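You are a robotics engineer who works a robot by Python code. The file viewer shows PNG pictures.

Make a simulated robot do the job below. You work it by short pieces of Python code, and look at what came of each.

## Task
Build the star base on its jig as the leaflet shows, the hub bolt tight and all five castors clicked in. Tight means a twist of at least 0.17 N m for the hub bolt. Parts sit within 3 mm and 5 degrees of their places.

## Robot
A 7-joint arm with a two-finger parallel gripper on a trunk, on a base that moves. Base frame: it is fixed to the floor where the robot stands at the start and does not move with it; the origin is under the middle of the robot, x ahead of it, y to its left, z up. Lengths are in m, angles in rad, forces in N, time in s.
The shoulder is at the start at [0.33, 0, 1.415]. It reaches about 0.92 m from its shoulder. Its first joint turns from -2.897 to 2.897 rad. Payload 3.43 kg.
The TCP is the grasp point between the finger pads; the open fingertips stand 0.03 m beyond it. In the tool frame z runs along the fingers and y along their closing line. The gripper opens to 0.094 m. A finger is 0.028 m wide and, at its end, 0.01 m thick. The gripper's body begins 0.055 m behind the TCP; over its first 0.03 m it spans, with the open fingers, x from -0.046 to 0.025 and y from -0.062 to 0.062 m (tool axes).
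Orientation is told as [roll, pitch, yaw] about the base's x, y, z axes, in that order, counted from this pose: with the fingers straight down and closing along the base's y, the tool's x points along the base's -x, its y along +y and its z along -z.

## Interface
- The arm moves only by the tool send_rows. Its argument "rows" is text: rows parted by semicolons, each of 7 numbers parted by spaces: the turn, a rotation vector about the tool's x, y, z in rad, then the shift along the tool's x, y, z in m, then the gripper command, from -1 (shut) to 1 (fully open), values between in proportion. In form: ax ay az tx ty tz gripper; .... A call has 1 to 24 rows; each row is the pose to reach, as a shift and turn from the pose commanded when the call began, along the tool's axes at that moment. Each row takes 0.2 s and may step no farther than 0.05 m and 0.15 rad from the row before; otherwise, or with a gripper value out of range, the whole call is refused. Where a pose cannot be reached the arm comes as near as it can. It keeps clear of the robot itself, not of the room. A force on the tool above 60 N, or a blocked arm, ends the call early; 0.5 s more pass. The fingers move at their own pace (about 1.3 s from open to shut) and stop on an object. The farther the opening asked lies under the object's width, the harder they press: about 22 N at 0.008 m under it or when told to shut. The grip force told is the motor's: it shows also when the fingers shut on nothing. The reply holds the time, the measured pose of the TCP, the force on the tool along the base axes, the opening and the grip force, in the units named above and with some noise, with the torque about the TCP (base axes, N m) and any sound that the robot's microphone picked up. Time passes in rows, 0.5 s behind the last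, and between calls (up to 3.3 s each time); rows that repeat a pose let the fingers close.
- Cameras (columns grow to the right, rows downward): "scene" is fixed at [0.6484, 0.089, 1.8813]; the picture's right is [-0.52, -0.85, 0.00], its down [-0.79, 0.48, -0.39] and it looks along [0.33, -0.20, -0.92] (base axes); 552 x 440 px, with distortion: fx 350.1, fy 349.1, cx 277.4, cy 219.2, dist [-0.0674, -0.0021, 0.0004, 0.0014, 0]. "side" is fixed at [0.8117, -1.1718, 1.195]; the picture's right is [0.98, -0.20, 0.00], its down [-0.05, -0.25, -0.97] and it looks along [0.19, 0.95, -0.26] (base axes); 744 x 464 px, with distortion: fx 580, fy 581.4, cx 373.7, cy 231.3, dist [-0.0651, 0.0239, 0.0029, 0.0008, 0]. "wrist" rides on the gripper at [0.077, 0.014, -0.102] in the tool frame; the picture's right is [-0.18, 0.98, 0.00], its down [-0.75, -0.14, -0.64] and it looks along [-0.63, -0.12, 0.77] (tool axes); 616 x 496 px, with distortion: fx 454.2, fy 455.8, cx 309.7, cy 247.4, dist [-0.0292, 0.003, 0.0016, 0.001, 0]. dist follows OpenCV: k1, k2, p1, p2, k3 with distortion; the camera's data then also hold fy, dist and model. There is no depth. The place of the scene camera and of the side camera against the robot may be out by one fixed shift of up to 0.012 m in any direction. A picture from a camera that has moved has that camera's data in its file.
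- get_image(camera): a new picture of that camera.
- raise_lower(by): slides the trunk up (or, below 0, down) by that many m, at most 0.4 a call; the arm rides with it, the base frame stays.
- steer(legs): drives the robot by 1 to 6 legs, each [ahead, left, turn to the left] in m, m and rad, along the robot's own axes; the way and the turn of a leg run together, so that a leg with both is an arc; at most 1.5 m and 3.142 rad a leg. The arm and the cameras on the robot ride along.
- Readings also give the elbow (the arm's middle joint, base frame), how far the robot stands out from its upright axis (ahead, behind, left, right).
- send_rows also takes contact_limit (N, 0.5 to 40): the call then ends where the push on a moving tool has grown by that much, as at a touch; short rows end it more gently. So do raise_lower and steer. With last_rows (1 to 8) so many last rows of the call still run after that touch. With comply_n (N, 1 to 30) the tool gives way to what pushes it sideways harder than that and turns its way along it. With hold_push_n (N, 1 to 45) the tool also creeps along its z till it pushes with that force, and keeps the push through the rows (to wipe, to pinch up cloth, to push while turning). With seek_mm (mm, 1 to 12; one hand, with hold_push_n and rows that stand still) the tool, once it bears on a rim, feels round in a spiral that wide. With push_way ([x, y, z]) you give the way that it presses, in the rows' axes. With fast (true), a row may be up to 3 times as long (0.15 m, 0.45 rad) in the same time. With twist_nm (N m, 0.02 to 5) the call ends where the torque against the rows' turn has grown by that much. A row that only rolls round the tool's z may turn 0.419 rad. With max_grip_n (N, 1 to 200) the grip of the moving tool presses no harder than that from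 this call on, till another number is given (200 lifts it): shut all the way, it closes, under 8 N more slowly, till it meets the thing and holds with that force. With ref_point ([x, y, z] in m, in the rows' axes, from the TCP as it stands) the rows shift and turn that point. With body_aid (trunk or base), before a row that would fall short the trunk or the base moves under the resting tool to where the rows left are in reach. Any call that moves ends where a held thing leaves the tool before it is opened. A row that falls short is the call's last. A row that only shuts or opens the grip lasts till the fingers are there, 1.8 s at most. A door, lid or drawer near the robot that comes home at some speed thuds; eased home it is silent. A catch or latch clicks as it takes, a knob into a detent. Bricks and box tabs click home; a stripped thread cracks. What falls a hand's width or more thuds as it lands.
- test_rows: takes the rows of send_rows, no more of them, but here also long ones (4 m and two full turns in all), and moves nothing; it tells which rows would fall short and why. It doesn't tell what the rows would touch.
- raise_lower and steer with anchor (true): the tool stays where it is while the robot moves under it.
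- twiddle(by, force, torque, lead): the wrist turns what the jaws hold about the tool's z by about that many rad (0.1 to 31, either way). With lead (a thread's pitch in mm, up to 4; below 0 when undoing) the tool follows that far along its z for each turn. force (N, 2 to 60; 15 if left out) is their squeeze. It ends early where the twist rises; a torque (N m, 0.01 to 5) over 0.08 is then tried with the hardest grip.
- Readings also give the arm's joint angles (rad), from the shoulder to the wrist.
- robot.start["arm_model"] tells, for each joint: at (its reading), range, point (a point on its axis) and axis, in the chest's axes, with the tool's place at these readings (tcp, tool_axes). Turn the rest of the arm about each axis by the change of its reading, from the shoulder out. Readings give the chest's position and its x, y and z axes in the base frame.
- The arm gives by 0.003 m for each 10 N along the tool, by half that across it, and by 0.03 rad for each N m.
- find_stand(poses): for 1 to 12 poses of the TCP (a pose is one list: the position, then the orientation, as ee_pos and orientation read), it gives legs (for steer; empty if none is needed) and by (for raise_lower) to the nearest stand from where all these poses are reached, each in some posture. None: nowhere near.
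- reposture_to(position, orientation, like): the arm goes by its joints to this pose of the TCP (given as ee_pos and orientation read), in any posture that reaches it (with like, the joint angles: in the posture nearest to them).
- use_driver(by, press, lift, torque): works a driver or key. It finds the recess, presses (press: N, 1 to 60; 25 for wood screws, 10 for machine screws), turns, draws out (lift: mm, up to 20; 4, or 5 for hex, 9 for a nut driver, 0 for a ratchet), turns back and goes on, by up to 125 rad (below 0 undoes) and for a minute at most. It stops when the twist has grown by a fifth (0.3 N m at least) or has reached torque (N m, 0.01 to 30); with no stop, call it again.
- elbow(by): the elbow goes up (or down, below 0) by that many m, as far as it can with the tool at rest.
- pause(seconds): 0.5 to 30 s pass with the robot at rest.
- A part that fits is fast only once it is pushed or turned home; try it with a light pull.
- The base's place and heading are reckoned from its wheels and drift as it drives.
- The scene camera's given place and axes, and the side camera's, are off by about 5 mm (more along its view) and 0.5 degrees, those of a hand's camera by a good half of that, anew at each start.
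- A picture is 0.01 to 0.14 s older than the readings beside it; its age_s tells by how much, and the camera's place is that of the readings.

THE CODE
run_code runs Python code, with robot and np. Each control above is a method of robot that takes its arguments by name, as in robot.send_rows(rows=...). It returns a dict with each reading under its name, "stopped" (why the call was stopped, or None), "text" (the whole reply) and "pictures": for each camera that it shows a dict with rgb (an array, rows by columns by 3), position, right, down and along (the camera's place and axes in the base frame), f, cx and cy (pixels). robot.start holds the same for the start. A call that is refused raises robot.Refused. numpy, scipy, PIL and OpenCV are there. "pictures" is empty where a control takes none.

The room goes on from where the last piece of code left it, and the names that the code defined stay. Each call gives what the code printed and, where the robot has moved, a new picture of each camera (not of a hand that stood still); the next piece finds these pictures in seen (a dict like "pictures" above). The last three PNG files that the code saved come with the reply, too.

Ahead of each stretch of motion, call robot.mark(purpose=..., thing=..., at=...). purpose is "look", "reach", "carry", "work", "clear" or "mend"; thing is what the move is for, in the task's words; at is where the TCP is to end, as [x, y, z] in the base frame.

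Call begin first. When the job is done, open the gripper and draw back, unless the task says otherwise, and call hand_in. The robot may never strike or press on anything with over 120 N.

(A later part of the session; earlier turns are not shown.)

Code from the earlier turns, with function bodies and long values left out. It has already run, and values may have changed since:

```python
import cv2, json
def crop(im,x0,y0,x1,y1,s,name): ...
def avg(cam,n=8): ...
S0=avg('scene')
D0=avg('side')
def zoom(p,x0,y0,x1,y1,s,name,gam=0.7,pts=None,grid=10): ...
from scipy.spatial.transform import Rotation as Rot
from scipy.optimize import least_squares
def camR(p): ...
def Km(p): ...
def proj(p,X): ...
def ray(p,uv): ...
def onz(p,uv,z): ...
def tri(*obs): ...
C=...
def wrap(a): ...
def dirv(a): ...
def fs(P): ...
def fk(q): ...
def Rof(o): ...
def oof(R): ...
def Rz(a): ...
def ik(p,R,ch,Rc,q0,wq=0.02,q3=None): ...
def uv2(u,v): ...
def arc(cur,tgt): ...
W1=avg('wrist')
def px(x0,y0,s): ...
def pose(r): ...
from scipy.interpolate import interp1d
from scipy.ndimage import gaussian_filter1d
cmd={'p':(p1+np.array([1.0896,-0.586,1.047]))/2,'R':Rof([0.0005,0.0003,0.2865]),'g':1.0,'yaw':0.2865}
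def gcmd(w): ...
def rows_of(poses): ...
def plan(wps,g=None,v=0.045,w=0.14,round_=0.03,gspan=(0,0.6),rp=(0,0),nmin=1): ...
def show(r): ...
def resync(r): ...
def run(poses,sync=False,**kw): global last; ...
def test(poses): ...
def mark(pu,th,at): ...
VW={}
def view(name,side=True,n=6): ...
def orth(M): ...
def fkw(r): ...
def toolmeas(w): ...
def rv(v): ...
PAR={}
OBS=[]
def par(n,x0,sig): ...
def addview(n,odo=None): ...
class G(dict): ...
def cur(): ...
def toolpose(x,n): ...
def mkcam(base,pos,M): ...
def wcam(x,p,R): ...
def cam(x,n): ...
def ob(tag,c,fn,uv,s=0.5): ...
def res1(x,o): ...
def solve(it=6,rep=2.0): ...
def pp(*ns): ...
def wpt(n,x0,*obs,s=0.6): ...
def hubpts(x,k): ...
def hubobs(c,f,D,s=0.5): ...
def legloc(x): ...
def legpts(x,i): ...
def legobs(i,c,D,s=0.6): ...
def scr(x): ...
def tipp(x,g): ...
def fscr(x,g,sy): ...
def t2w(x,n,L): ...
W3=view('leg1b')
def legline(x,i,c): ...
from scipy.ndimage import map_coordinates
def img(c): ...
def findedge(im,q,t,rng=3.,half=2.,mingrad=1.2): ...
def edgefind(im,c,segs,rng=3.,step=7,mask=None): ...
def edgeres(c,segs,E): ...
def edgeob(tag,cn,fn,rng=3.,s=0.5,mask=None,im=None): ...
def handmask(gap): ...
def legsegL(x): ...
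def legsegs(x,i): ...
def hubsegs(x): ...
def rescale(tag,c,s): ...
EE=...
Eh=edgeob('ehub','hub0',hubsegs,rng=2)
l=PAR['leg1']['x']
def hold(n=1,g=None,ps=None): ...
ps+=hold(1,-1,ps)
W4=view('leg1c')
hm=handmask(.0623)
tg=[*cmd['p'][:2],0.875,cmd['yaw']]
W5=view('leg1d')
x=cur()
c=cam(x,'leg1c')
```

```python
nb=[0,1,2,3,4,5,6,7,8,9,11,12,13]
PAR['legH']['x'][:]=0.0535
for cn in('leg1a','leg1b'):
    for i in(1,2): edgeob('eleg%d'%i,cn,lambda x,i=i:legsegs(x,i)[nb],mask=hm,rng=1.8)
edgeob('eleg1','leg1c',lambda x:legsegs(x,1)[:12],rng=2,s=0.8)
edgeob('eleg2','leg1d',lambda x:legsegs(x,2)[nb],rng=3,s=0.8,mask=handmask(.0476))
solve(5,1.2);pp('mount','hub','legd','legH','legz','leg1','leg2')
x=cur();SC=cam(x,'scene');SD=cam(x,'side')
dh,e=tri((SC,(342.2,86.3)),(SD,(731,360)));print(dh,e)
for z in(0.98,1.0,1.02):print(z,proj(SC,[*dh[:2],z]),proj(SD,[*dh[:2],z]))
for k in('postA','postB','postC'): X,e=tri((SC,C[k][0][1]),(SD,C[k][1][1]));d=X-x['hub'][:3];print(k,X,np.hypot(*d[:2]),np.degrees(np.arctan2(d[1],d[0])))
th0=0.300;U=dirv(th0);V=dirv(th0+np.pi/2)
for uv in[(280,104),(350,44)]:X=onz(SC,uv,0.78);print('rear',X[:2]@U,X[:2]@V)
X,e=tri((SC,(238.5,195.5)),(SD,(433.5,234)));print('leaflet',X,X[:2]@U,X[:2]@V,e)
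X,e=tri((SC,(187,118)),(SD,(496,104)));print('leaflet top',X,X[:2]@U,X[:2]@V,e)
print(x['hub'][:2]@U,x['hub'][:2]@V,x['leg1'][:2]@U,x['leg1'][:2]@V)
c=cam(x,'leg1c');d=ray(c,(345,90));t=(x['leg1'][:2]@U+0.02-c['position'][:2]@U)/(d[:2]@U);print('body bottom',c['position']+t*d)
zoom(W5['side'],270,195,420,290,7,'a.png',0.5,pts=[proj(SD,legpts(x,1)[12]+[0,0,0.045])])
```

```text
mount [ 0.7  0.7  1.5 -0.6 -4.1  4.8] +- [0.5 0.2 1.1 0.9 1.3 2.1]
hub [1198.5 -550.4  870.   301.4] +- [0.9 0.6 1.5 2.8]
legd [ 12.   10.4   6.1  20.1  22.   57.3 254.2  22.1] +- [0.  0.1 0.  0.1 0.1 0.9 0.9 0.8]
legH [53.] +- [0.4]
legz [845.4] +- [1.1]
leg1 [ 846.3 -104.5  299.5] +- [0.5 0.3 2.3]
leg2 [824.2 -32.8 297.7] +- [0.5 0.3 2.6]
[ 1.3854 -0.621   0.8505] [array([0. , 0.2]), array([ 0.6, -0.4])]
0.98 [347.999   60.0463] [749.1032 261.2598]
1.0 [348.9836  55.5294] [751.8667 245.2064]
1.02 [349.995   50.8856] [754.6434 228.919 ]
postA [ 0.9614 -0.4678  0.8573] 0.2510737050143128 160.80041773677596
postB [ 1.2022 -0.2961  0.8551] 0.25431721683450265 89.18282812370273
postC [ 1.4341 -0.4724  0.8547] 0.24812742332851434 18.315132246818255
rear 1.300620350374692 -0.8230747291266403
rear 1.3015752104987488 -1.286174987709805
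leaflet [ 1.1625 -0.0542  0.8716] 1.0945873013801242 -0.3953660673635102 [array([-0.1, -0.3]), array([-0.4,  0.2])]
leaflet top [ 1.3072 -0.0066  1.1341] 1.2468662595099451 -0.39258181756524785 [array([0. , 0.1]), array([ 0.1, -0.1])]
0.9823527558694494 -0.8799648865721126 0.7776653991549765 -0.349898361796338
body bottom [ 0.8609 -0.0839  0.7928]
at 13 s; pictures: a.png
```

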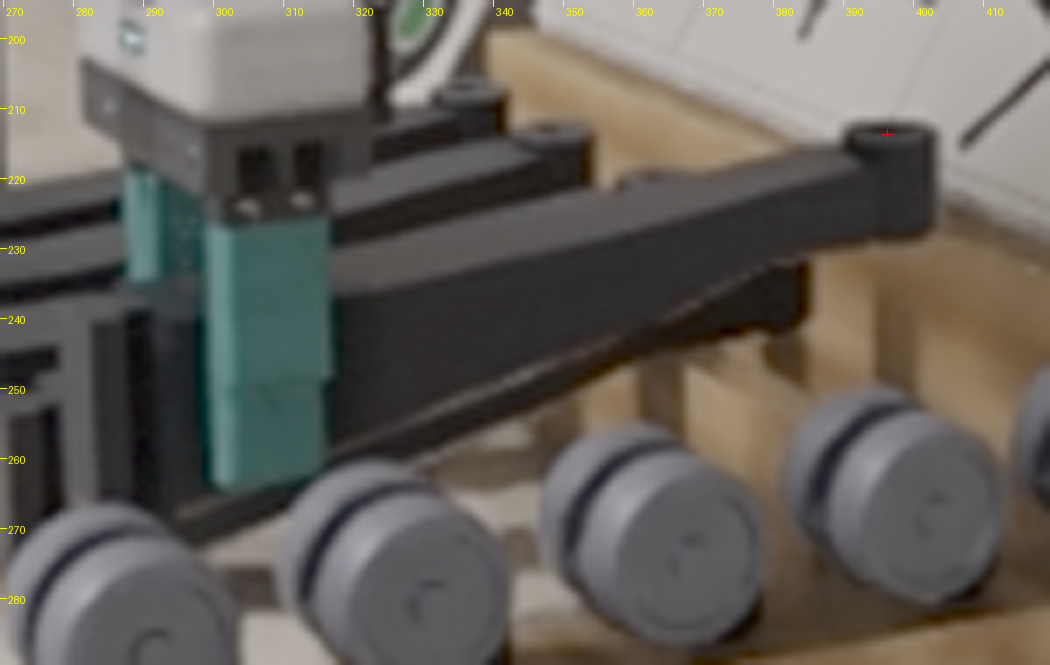

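```python
def inhand0(x,i,vn):
    p,R=toolpose(x,vn);l=x['leg%d'%i];return R.T@(np.array([l[0],l[1],x['legz'][0]])-p),R.T@rv([0,0,l[2]])
def inhand(vn,t0,R0_,sr=0.004,rngs=(4,2)):
    x=cur();c=cam(x,'tool');L=legsegL(x);L=L.copy();L[12:,1]=L[12:,0]+(L[12:,1]-L[12:,0])*0.45;d=np.zeros(6)
    sg=lambda d:L@(rv(d[3:])@R0_).T+t0+d[:3]
    for rng in rngs:
        E=edgefind(img(vn),c,sg(d),rng)
        s=least_squares(lambda d:np.r_[edgeres(c,sg(d),E)/0.5,d[:3]/0.002,d[3:]/sr],d,loss='soft_l1',x_scale=1e-3);d=s.x
    print('inhand d',(d*1e3).round(1),'n',len(E[0]),'rms',np.sqrt(np.mean(edgeres(c,sg(d),E)**2)).round(2),'t',((t0+d[:3])*1e3).round(1))
    return t0+d[:3],rv(d[3:])@R0_
def slot_target(k,IH,h):
    """tool pose with the tenon's bottom h over the hub's top"""
    x=cur();H=x['hub'];a=H[3]+k*2*np.pi/5;r=(x['hubd'][2]+x['hubd'][4])/2-x['legd'][1]/2
    o=np.array([*(H[:2]+r*dirv(a)),H[2]+h+x['legH'][0]]);R=rv([0,0,a])@IH[1].T
    p=o-R@IH[0];yaw=a+wrap(oof(R)[2]-a);tilt=Rot.from_matrix(R@Rof([0,0,yaw]).T).as_rotvec()
    return p,yaw,tilt[:2],R
x=cur();IH0=inhand0(x,1,'leg1c');inhand('leg1c',*IH0);IH=inhand('leg1d',*IH0)
p,yaw,tilt,R=slot_target(0,IH,0.008);print(p,yaw,tilt)
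c0=cmd['p'][:2]
ps=plan([[*c0,0.925,yaw],[*(c0-0.12*V),0.945,yaw],[*(p[:2]+0.06*V),0.94,yaw],[*p[:2],0.935,yaw],[*p,yaw]],v=0.04,rp=tilt);test(ps)
mark('carry','first leg',p);run(ps);W6=view('leg1e');addview('leg1e')
x=cur();c=cam(x,'leg1e')
zoom(W6,100,0,450,200,3.5,'a.png',0.5,pts=[proj(c,s) for s in hubsegs(x)],grid=20)
zoom(W6['side'],520,220,744,400,5,'b.png',0.5)
```

```text
inhand d [-0.1 -0.   0.1  0.1  0.8 -1. ] n 101 rms 0.28 t [ 44.7   0.  -15.7]
inhand d [-0.   0.   0.  -1.   0.7 -0.8] n 95 rms 0.31 t [ 44.7   0.  -15.8]
[ 1.2663 -0.5293  0.9151] 0.30121802209038107 [-0.0002  0.0036]
18 rows: every row is in reach
t 14.1 stop stopped in row 4: the held thing left the tool; the commanded pose is now the measured one | pos [0.9047, -0.1353, 0.9342] ori [-0.002, 0.002, 0.303] F [0.1, -0.4, 0.4] T [0.0, 0.04, 0.0] gap 0.0257 grip 0.2
  q [-1.676, 1.319, 2.224, 1.986, -1.028, -1.119, -0.541] elbow [0.6342, -0.0351, 1.3013] chest [0.7393, -0.3728, 1.415]
  >> joints allow a turn about the tool's z of: [0.873, -3.491]
  >> stopped in row 4: the held thing left the tool; the commanded pose is now the measured one
  err mm [-361.6  394.    19.1] mrad [-2.3 -2.3  1.8]
at 14 s; pictures: scene, wrist, side, a.png, b.png
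```

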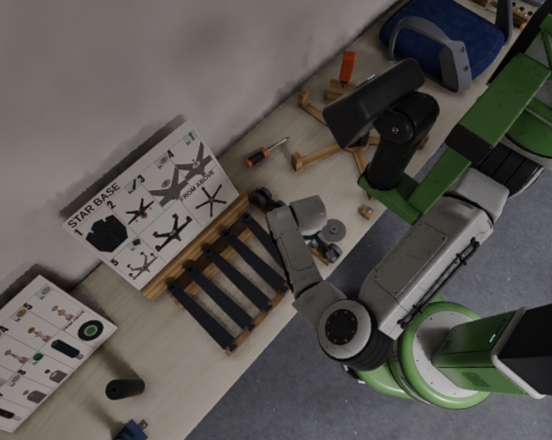

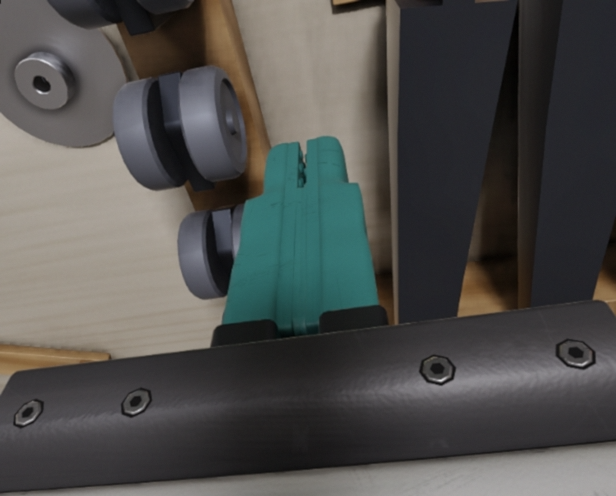

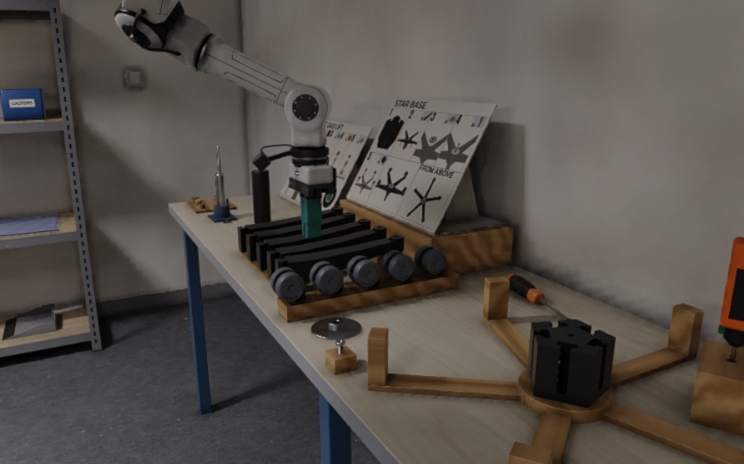

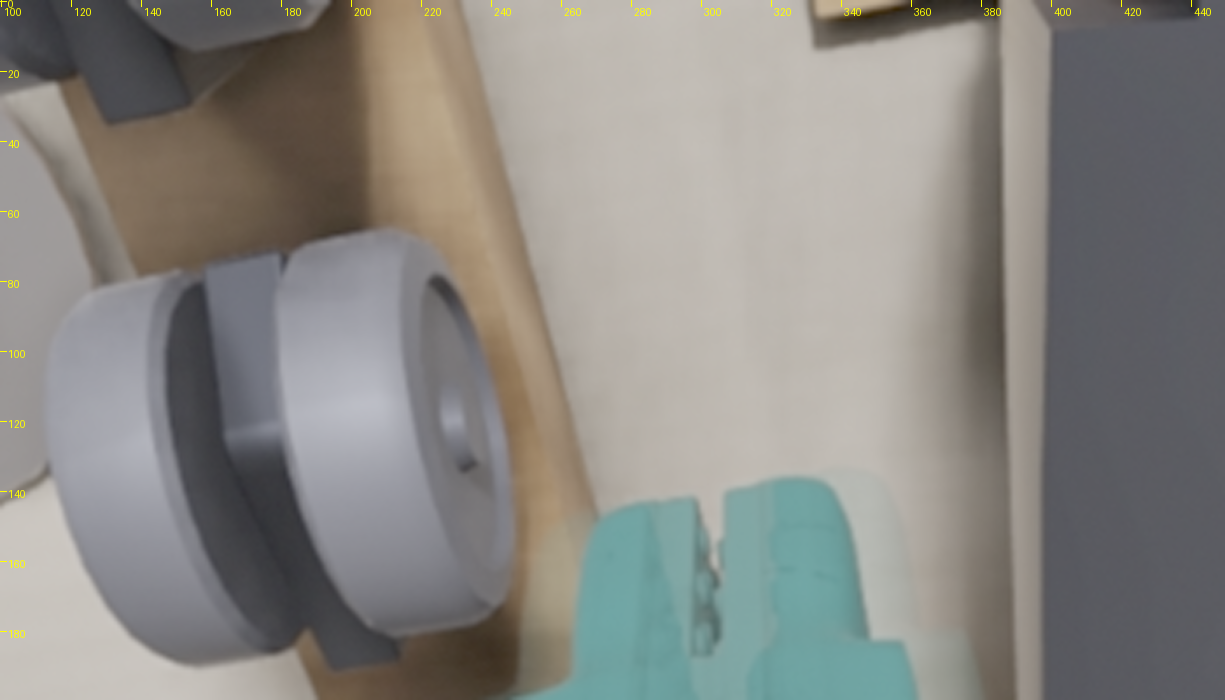

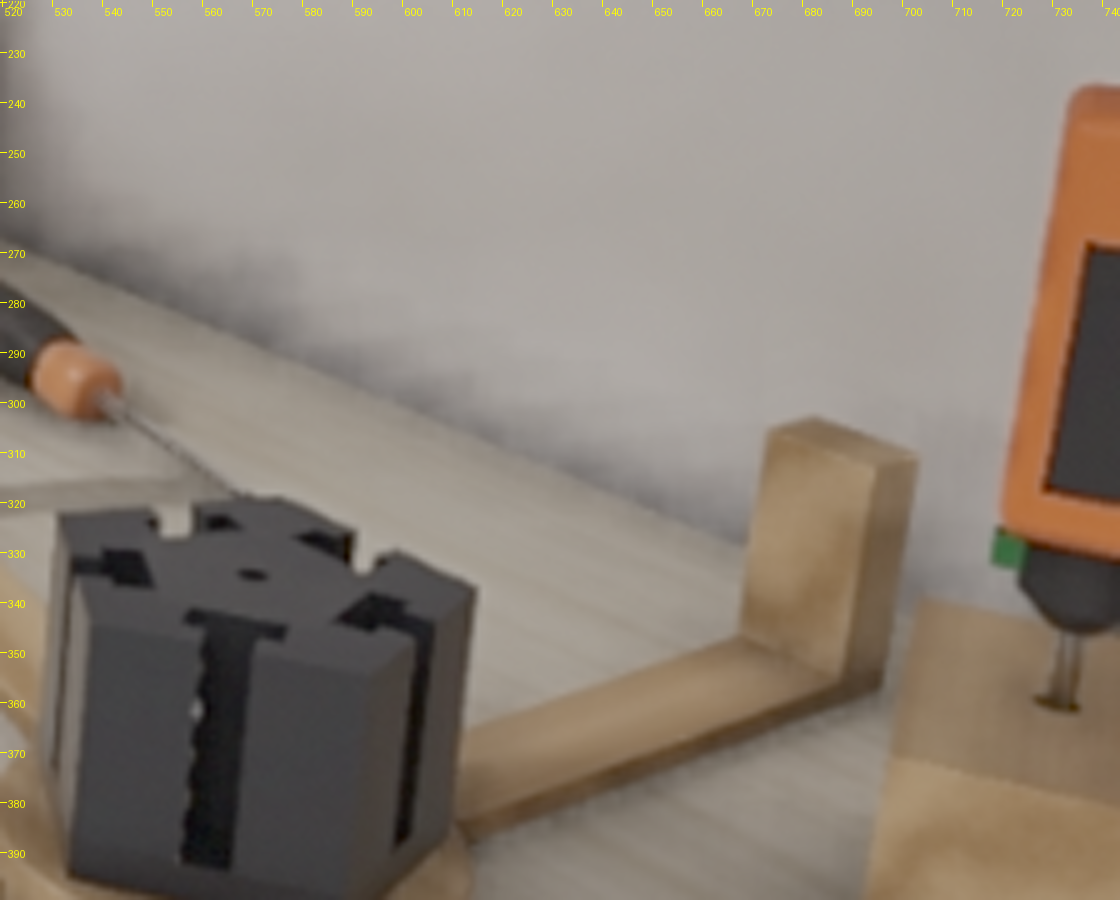

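```python
W6=view('leg1e');addview('leg1e');S1=avg('scene')
x=cur();c=cam(x,'leg1e');SD=cam(x,'side')
zoom(W6,300,0,616,330,3,'a.png',0.5,pts=[proj(c,s) for i in(1,2) for s in legsegs(x,i)],grid=20)
zoom(W6['side'],230,195,460,330,5,'b.png',0.5,pts=legline(x,1,SD)+legline(x,2,SD))
zoom(S1,155,175,355,365,5,'c.png',0.5,pts=sum([legline(x,i,cam(x,'scene')) for i in range(1,6)],[]))
```

```text
at 14 s; pictures: a.png, b.png, c.png
```

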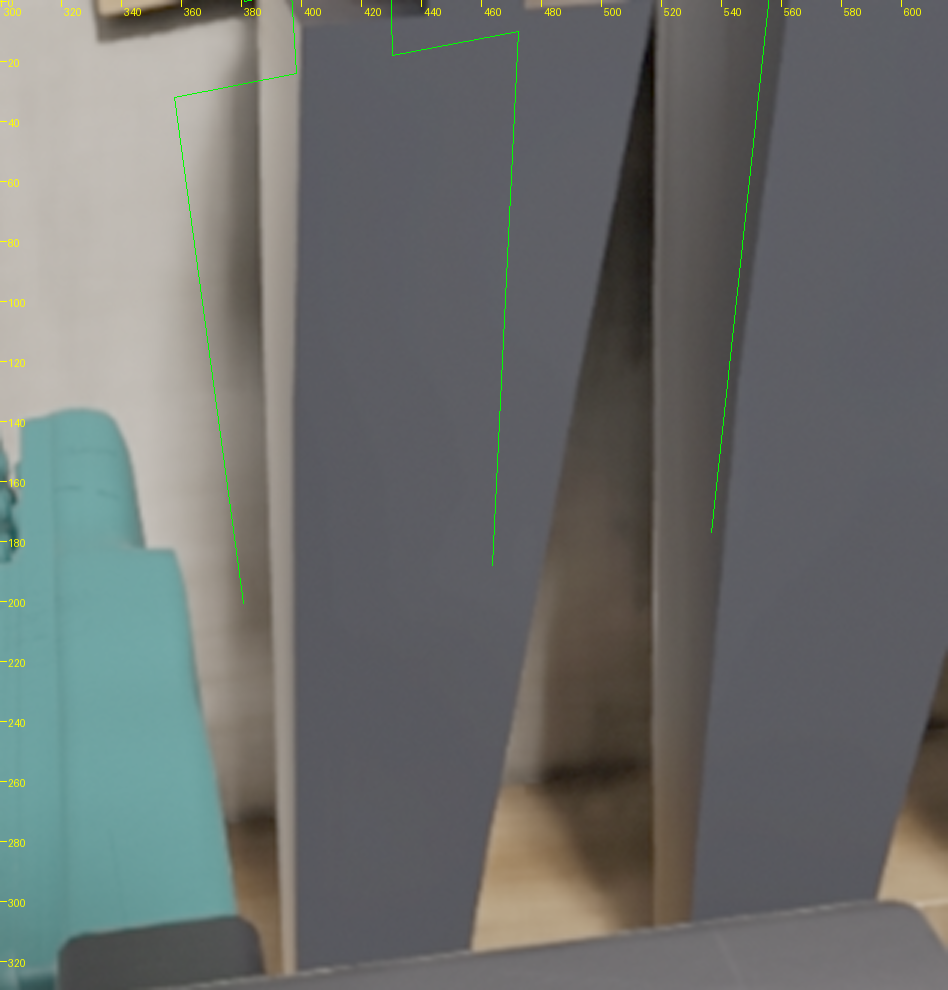

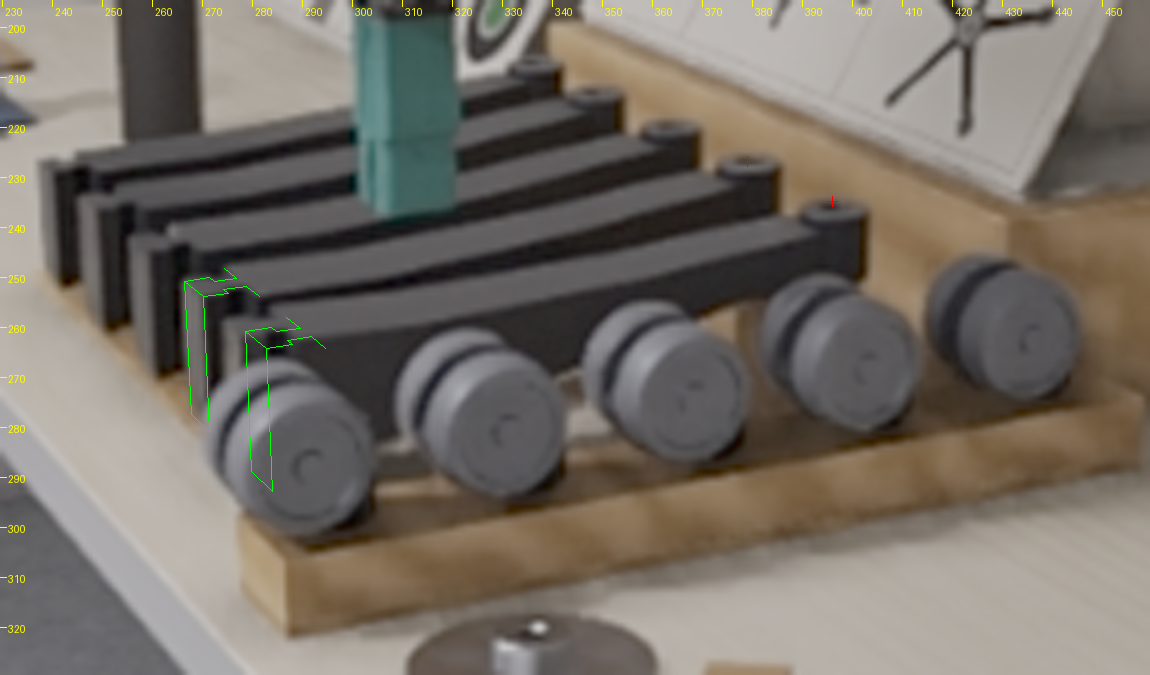

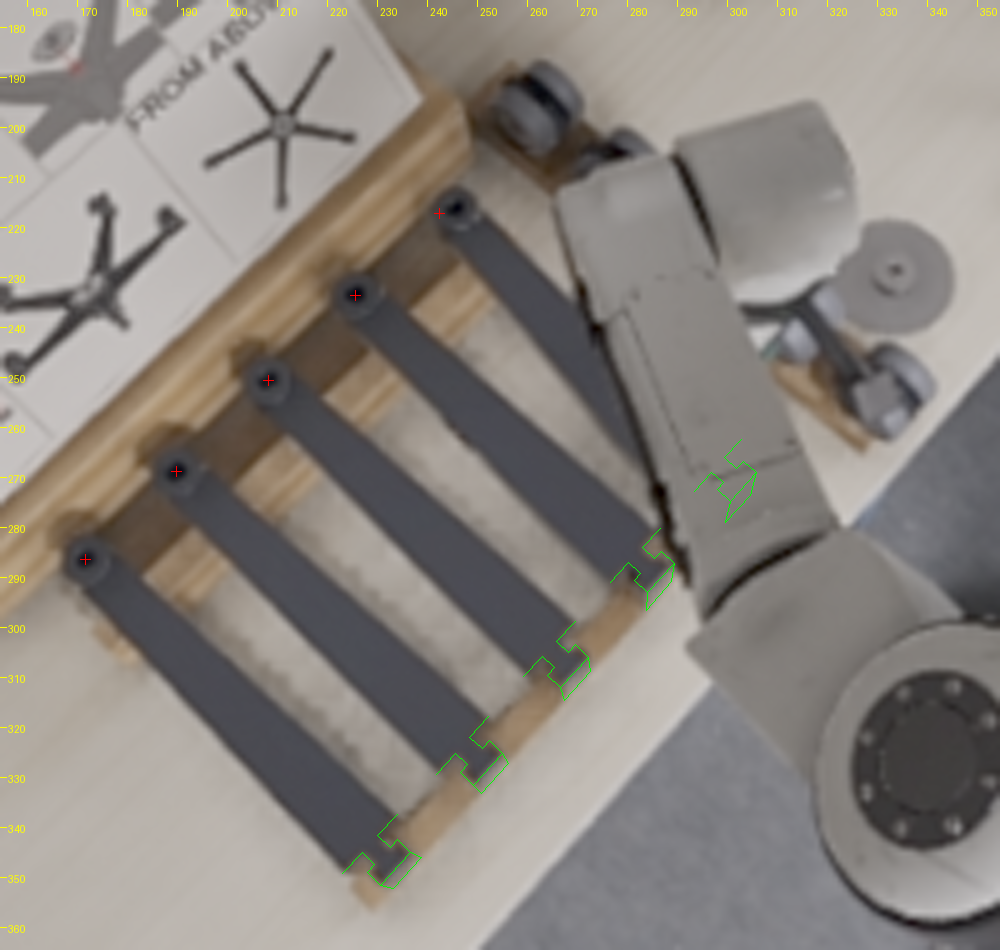

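```python
par('leg6',[*(PAR['leg1']['x'][:2]+0.016*V-0.003*U),0.205],0.05)
legobs(6,'scene',{12:px(155,175,5)(457,208)});legobs(6,'leg1e',{8:(399.7,8.5)},1.0);legobs(6,'side',{1:px(230,195,5)(223,319)},1.0)
solve(4);edgeob('eleg6','leg1e',lambda x:legsegs(x,6)[nb],rng=5,mask=handmask(0.0));edgeob('eleg2','leg1e',lambda x:legsegs(x,2)[nb],rng=6,mask=handmask(0.0));solve(4);pp('leg6','v_leg1e')
l=PAR['leg6']['x'];tg=[*(l[:2]+0.040*dirv(l[2])),0.895,l[2]]
ps=plan([tg],g=gcmd(0.057),gspan=(0,0.01),v=0.025);mark('mend','first leg',tg);run(ps);W7=view('leg6a');addview('leg6a')
hm=handmask(.057)
for rng in(5,2):
    for i in(6,2):edgeob('eleg%d'%i,'leg6a',lambda x,i=i:legsegs(x,i)[nb],rng=rng,mask=hm)
    solve(3,1.2)
pp('leg6','leg2','v_leg6a','mount','hub')
x=cur();c=cam(x,'leg6a');zoom(W7,200,0,616,330,3,'a.png',0.5,pts=[proj(c,s) for i in(6,2) for s in legsegs(x,i)],grid=20)
```

```text
leg6 [838.2 -88.8 192.4] +- [0.6 0.3 3.2]
v_leg1e [ 0.3 -1.  -0.7 -0.9 -0.4  0.3] +- [0.4 0.3 0.3 1.  1.  1. ]
t 15.8 stop None | pos [0.8763, -0.0798, 0.8942] ori [-0.002, -0.002, 0.19] F [0.7, 0.8, 0.7] T [0.01, -0.03, -0.02] gap 0.0569 grip 0.1
  q [-1.716, 1.328, 2.292, 1.792, -1.098, -0.96, -0.227] elbow [0.6152, -0.0371, 1.3026] chest [0.7393, -0.3729, 1.415]
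  >> joints allow a turn about the tool's z of: [1.047, -3.84]
  err mm [-1.1  1.3 -0.8] mrad [-1.6 -2.3 -2.4]
res eleg6@leg1e None [ 0.1 -0.2  0.2 -0.1 -0.1 -0.  -0.3 -0.2 -0.6 -0.2  0.   0.3  3.8 -0.2 -0.2 -0.2 -0.1 -0.2 -0.2 -0.1  0.3  0.5]
res eleg2@leg6a None [ 0.5  0.4  0.3  0.5  0.4  0.3 -0.  -0.1  4.5  0.1  0.2 -0.3 -0.1 -0.2 -0.2 -0.2 -0.4 -0.4  1.   0.9  0.6  0.2  0.3  0.3 -0.4 -0.2 -0.2]
res eleg6@leg1e None [ 0.2 -0.1  0.3 -0.  -0.1  0.  -0.3 -0.2 -0.6 -0.2 -0.   0.3  4.1  0.1  0.1  0.1  0.  -0.1 -0.1 -0.1  0.4  0.5]
res eleg2@leg6a None [ 0.3  0.3  1.5  0.3  0.3  0.2  0.1  0.1  2.4  0.4  0.2  0.2  0.8  0.8 -0.1 -0.3 -0.2 -0.3 -0.3 -0.3 -0.3  0.9  0.7  0.7  0.4  0.3  0.1 -0.2  0.
 -0.1 -0.4 -0.3 -0.2]
leg6 [838.1 -89.  195.8] +- [0.4 0.2 2.2]
leg2 [824.1 -32.3 296.8] +- [0.5 0.3 2.4]
v_leg6a [ 0.7 -0.9  0.2 -1.2 -1.1  1. ] +- [0.2 0.2 0.2 0.9 1.  0.8]
mount [ 0.6  0.7  1.7  0.6 -3.9  4.1] +- [0.5 0.2 1.1 0.9 1.2 2. ]
hub [1198.5 -550.5  870.1  302.5] +- [0.9 0.6 1.5 2.7]
at 16 s; pictures: scene, wrist, side, a.png
```

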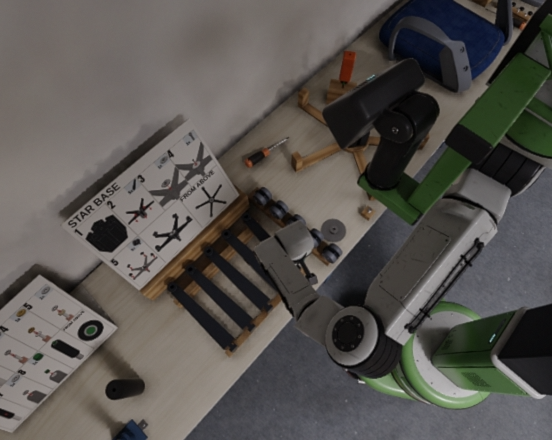

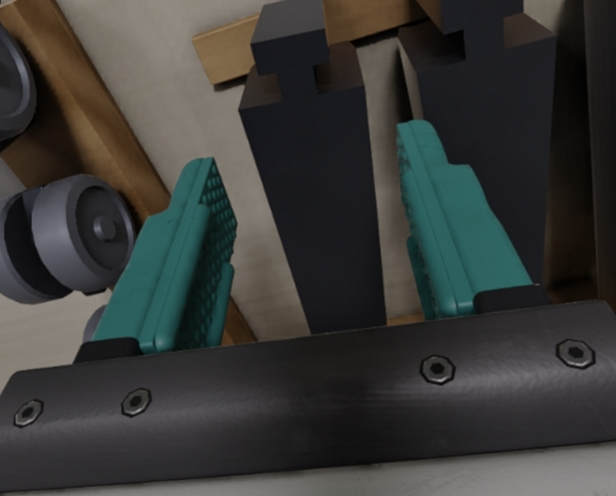

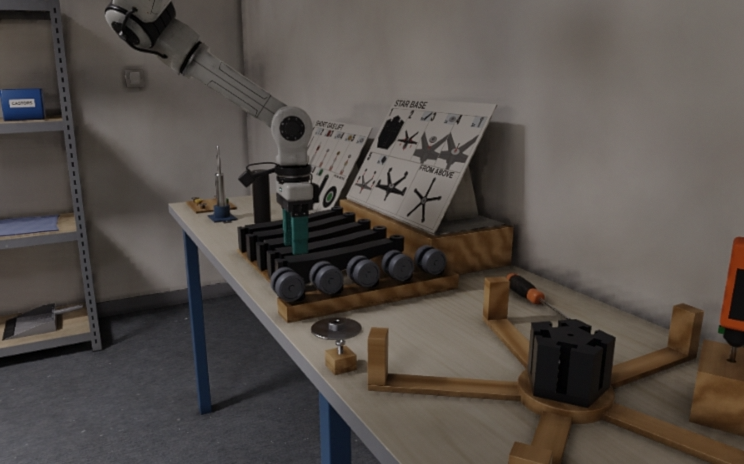

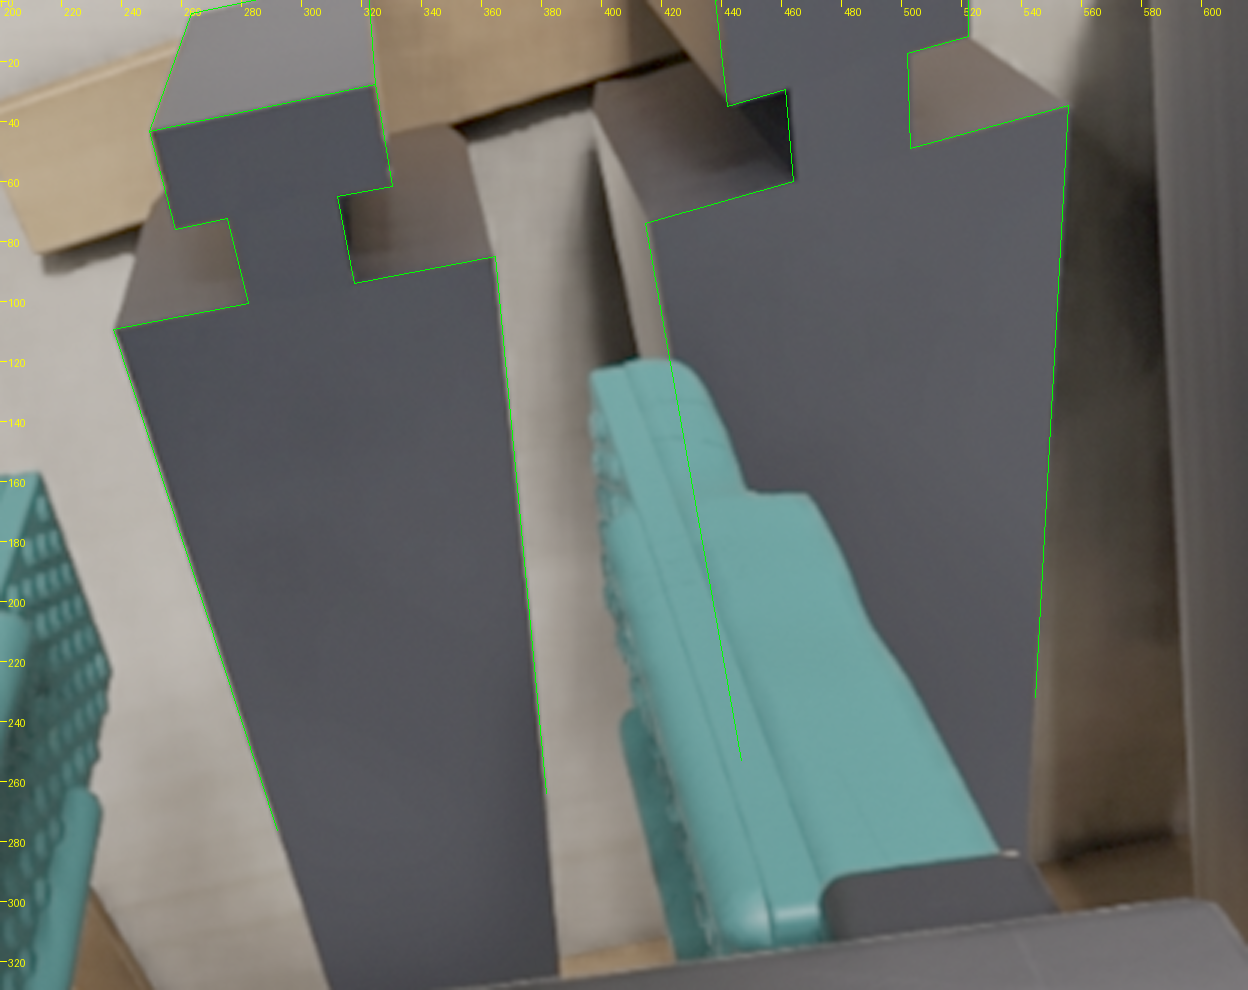

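```python
x=cur();ct=cam(x,'tool')
for d in(0.075,0.078,0.081): print(d,proj(ct,[[d-0.020,-0.022,0.004],[d-0.020,-0.006,0.004],[d-0.020,0.022,0.004]]).round(0).tolist())
l=PAR['leg6']['x'];tg=[*(l[:2]+0.078*dirv(l[2])),0.8505,l[2]+0.002]
ps=plan([tg],v=0.025);ps+=hold(1,-1,ps);mark('mend','first leg',tg);run(ps);W8=view('leg6b');addview('leg6b')
x=cur();c=cam(x,'leg6b');zoom(W8,150,0,616,330,2.6,'a.png',0.5,pts=[proj(c,s) for i in(6,2) for s in legsegs(x,i)],grid=20)
```

```text
0.075 [[166.0, 44.0], [236.0, 29.0], [366.0, 2.0]]
0.078 [[160.0, 30.0], [232.0, 14.0], [364.0, -14.0]]
0.081 [[155.0, 15.0], [228.0, -1.0], [363.0, -31.0]]
t 18.8 stop None | pos [0.9125, -0.0731, 0.8515] ori [-0.004, -0.003, 0.197] F [2.2, -1.3, 3.9] T [-0.04, 0.05, 0.01] gap 0.0423 grip 21.8
  q [-1.618, 1.215, 2.267, 1.611, -1.096, -0.941, -0.192] elbow [0.6594, -0.0444, 1.264] chest [0.7393, -0.373, 1.4151]
  >> joints allow a turn about the tool's z of: [3.316, -3.84]
  err mm [-2.1  0.7  1. ] mrad [-3.3 -3.7 -0.8]
at 19 s; pictures: scene, wrist, side, a.png
```

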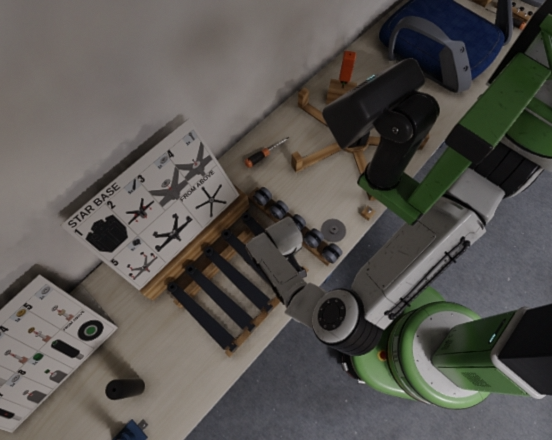

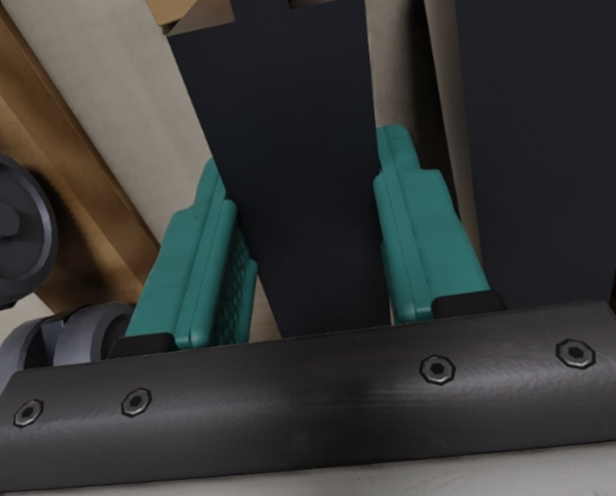

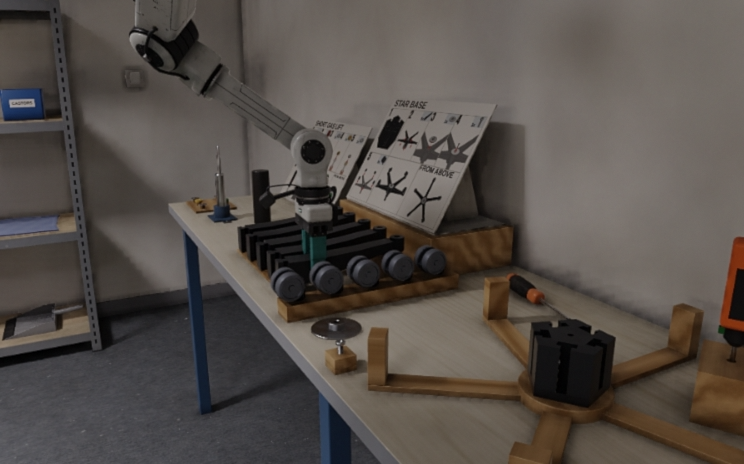

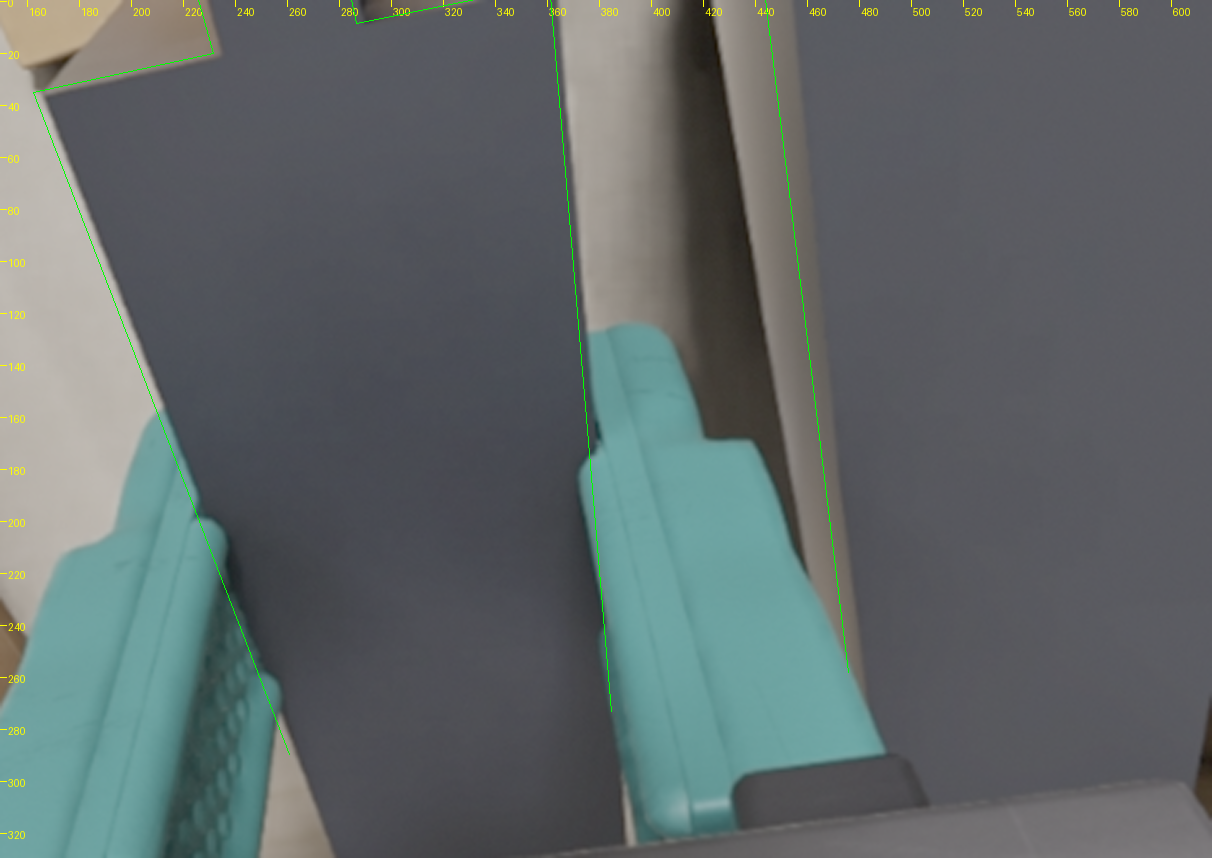

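```python
x=cur();IH0=inhand0(x,6,'leg6b');inhand('leg6b',*IH0,rngs=(6,2))
tg=[*cmd['p'][:2],0.90,cmd['yaw']]
mark('carry','first leg',tg);run(plan([tg],v=0.02));W9=view('leg6c');addview('leg6c');IH=inhand('leg6c',*IH0,rngs=(6,2))
x=cur();c=cam(x,'leg6c');ct=cam(x,'tool')
zoom(W9,150,0,616,330,2.6,'a.png',0.5,pts=[proj(c,s) for s in legsegs(x,2)]+[proj(ct,s) for s in legsegL(x)@IH[1].T+IH[0]],grid=20)
p,R=toolpose(x,'leg6c');q=proj(cam(x,'side'),(legloc(x)@IH[1].T+IH[0])@R.T+p)
zoom(W9['side'],265,195,415,280,8,'b.png',0.5,pts=[q[[8,6,4,2,0,1,3,5,7,9]],q[[0,10,11,1]],q[12]])
```

```text
inhand d [-0.3  0.5  0.3  0.8 -0.3 -4.4] n 35 rms 0.11 t [76.3 -0.2  6.2]
t 20.1 stop None | pos [0.9148, -0.072, 0.9009] ori [-0.002, 0.001, 0.197] F [-0.3, 0.6, -2.6] T [0.0, 0.11, 0.0] gap 0.0423 grip 22.0
  q [-1.632, 1.309, 2.234, 1.735, -1.138, -0.995, -0.236] elbow [0.6448, -0.0334, 1.299] chest [0.7394, -0.3728, 1.4157]
  >> joints allow a turn about the tool's z of: [1.396, -3.84]
  err mm [0.2 1.8 0.9] mrad [-2.2  0.6 -0.8]
inhand d [-0.3  0.5  0.4  0.5 -0.2 -4.4] n 35 rms 0.11 t [76.2 -0.2  6.2]
at 20 s; pictures: scene, wrist, side, a.png, b.png
```

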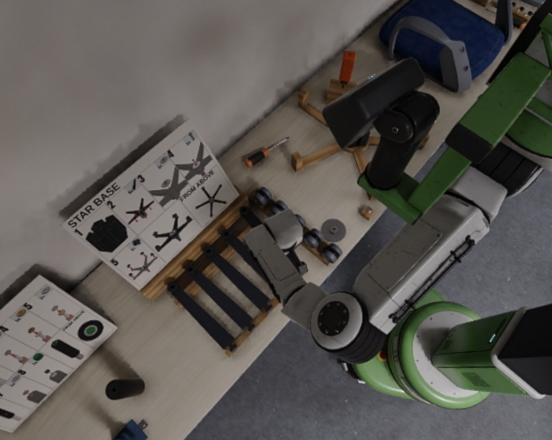

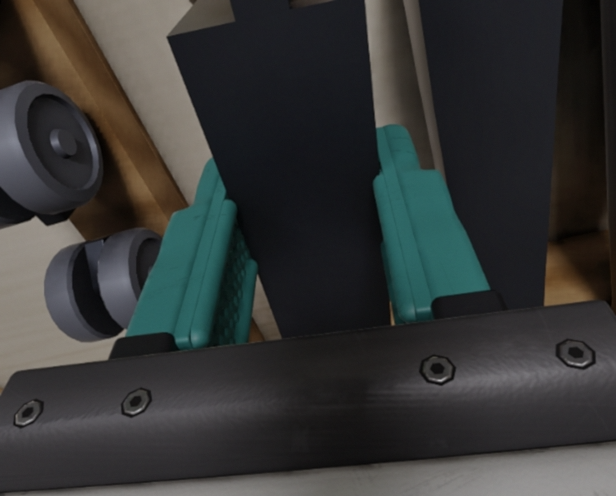

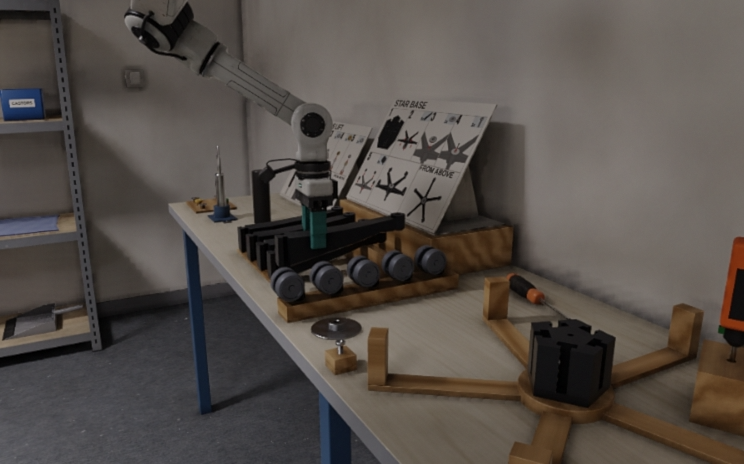

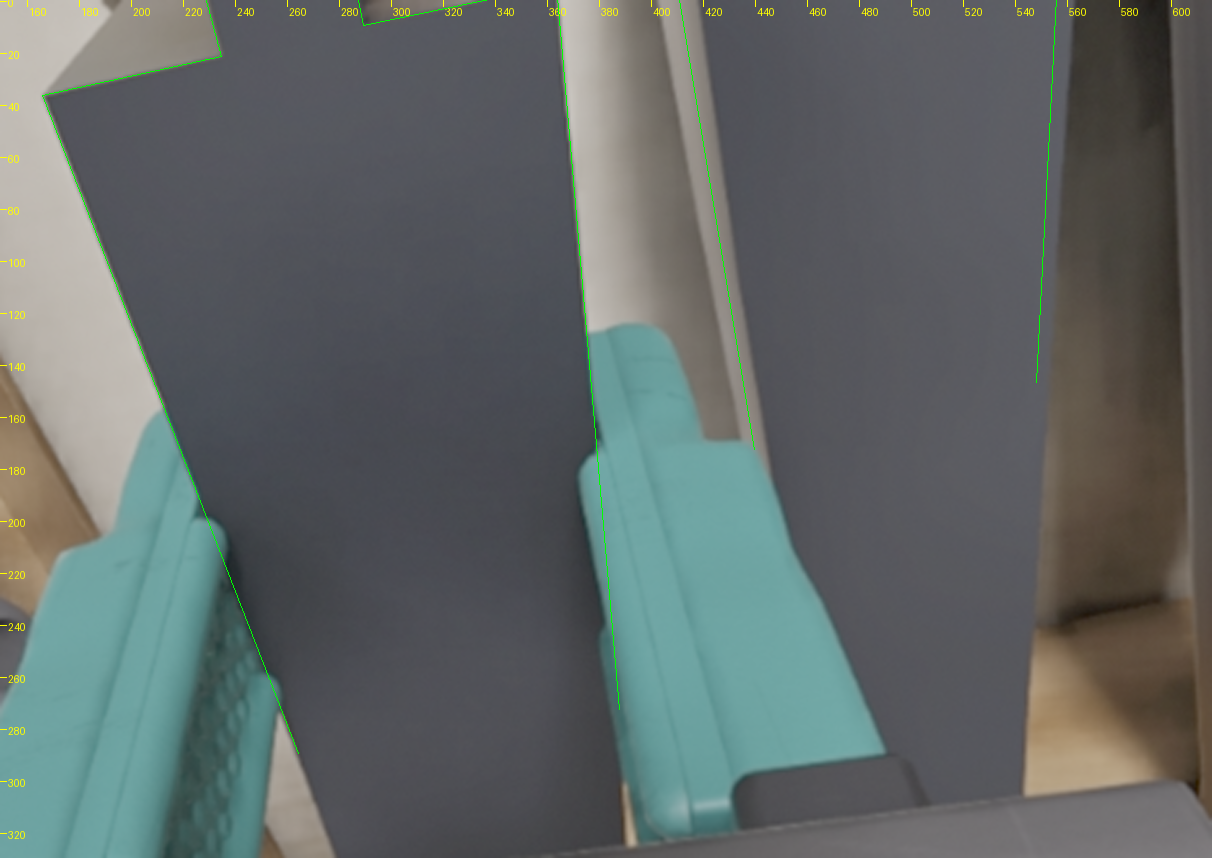

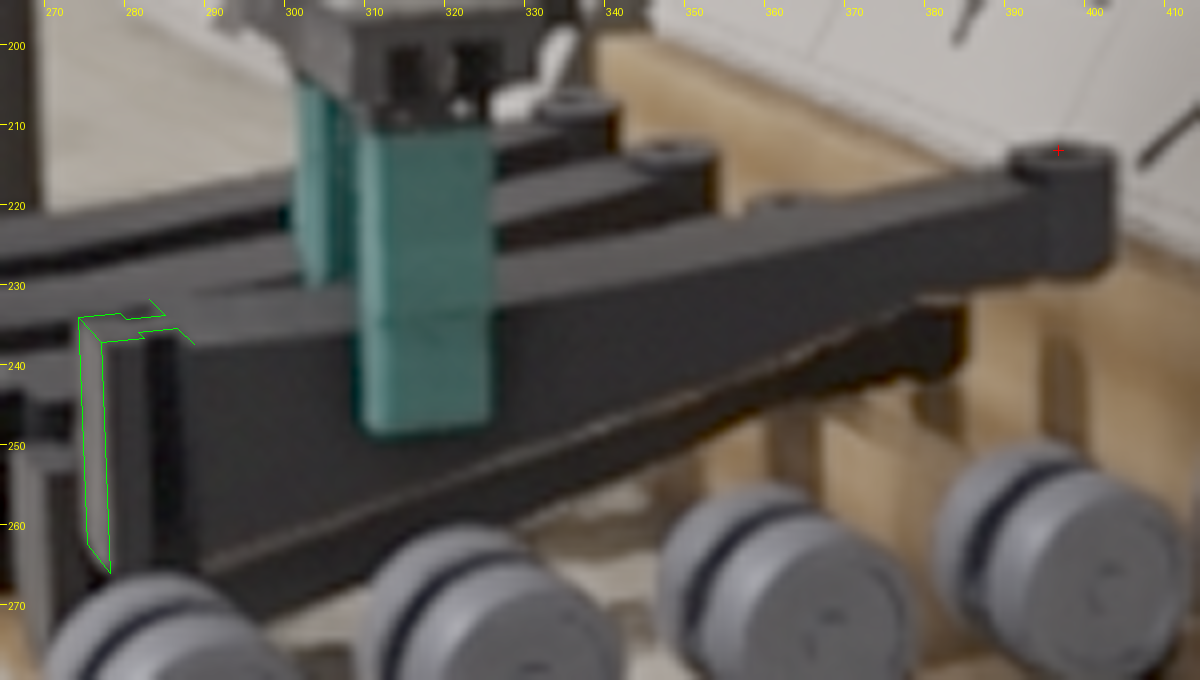

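```python
import inspect
ACC=[0.25]
def plan(wps,g=None,v=0.045,w=0.14,round_=0.04,gspan=(0,0.6),rp=(0,0),nmin=1,acc=0.3):
    W=np.array([[*cmd['p'],cmd['yaw']]]+[list(x) for x in wps],float)
    cost=lambda D:np.maximum(np.linalg.norm(D[:,:3],axis=1)/v,np.abs(D[:,3])/w)
    s=np.r_[0,np.cumsum(np.maximum(cost(np.diff(W,axis=0)),1e-6))]
    N=600;X=interp1d(s,W,axis=0)(np.linspace(0,s[-1],N))
    if len(wps)>1 and round_>0:
        sig=min(round_/v/s[-1]*N*0.5,N/5);m=min(int(4*sig)+1,N-1)
        Xp=np.r_[2*X[0]-X[m:0:-1],X,2*X[-1]-X[-2:-m-2:-1]]
        X=gaussian_filter1d(Xp,sig,axis=0)[m:m+N]; X[0]=W[0];X[-1]=W[-1]
    s=np.r_[0,np.cumsum(np.maximum(cost(np.diff(X,axis=0)),1e-9))];L=s[-1]
    n=max(nmin,1)
    while True:
        k=np.arange(n);sp=np.minimum(1,np.minimum(k+1,n-k)*acc)
        if sp.sum()>=L:break
        n+=1
    t=np.cumsum(sp)/sp.sum();Y=interp1d(s/L,X,axis=0)(np.clip(t,0,1))
    tilt0=Rot.from_matrix(cmd['R']@Rof([0,0,cmd['yaw']]).T).as_rotvec();tilt1=tilt0 if rp is None else np.array([rp[0],rp[1],0])
    g1=cmd['g'] if g is None else g
    out=[]
    for ti,y in zip(t,Y):
        a=np.clip((ti-gspan[0])/max(gspan[1]-gspan[0],1e-6),0,1)
        out.append((y[:3],Rot.from_rotvec(tilt0*(1-ti)+tilt1*ti).as_matrix()@Rof([0,0,y[3]]),cmd['g']*(1-a)+g1*a,y[3]))
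    return out
p,yaw,tilt,R=slot_target(0,IH,0.006);print(p,yaw,tilt)
c0=cmd['p'][:2];y0=cmd['yaw']
ps=plan([[*c0,0.94,y0],[*(c0-0.12*V),0.96,y0],[*(p[:2]+0.06*V),0.96,yaw],[*p[:2],0.955,yaw],[*p,yaw]],v=0.035,rp=tilt,acc=0.22);test(ps)
mark('carry','first leg',p);run(ps);W10=view('leg6d');addview('leg6d');IH=inhand('leg6d',*IH0,rngs=(6,2))
def showheld(vn,IH,box=(520,240,720,370),s=6):
    x=cur();p,R=toolpose(x,vn);SD=cam(x,'side');q=proj(SD,(legloc(x)@IH[1].T+IH[0])@R.T+p)
    S=(legsegL(x)@IH[1].T+IH[0])@R.T+p
    zoom(VW[vn]['side'],*box,s,'a.png',0.5,pts=[proj(SD,a) for a in S]+[q[12]]+[proj(SD,a) for a in hubsegs(x)])
    zoom(VW[vn]['side'],*box,s,'b.png',0.5)
showheld('leg6d',IH)
```

```text
[ 1.2964 -0.5199  0.9356] 0.3003635037439444 [-0.0014 -0.0029]
23 rows: every row is in reach
t 25.2 stop None | pos [1.2953, -0.5195, 0.9366] ori [-0.001, -0.002, 0.302] F [-0.2, -0.1, -2.8] T [-0.05, 0.11, 0.02] gap 0.0423 grip 22.1
  q [-0.038, 1.047, 1.466, 0.93, -1.086, -1.34, -0.935] elbow [1.0597, -0.3034, 1.2361] chest [0.7396, -0.373, 1.415]
  >> joints allow a turn about the tool's z of: [3.84, -2.094]
  err mm [-1.1  0.4  1. ] mrad [1.  0.7 1.6]
inhand d [-0.3  0.6  0.3  1.9 -0.3 -3.5] n 34 rms 0.3 t [76.2 -0.1  6.1]
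at 25 s; pictures: scene, wrist, side, a.png, b.png
```

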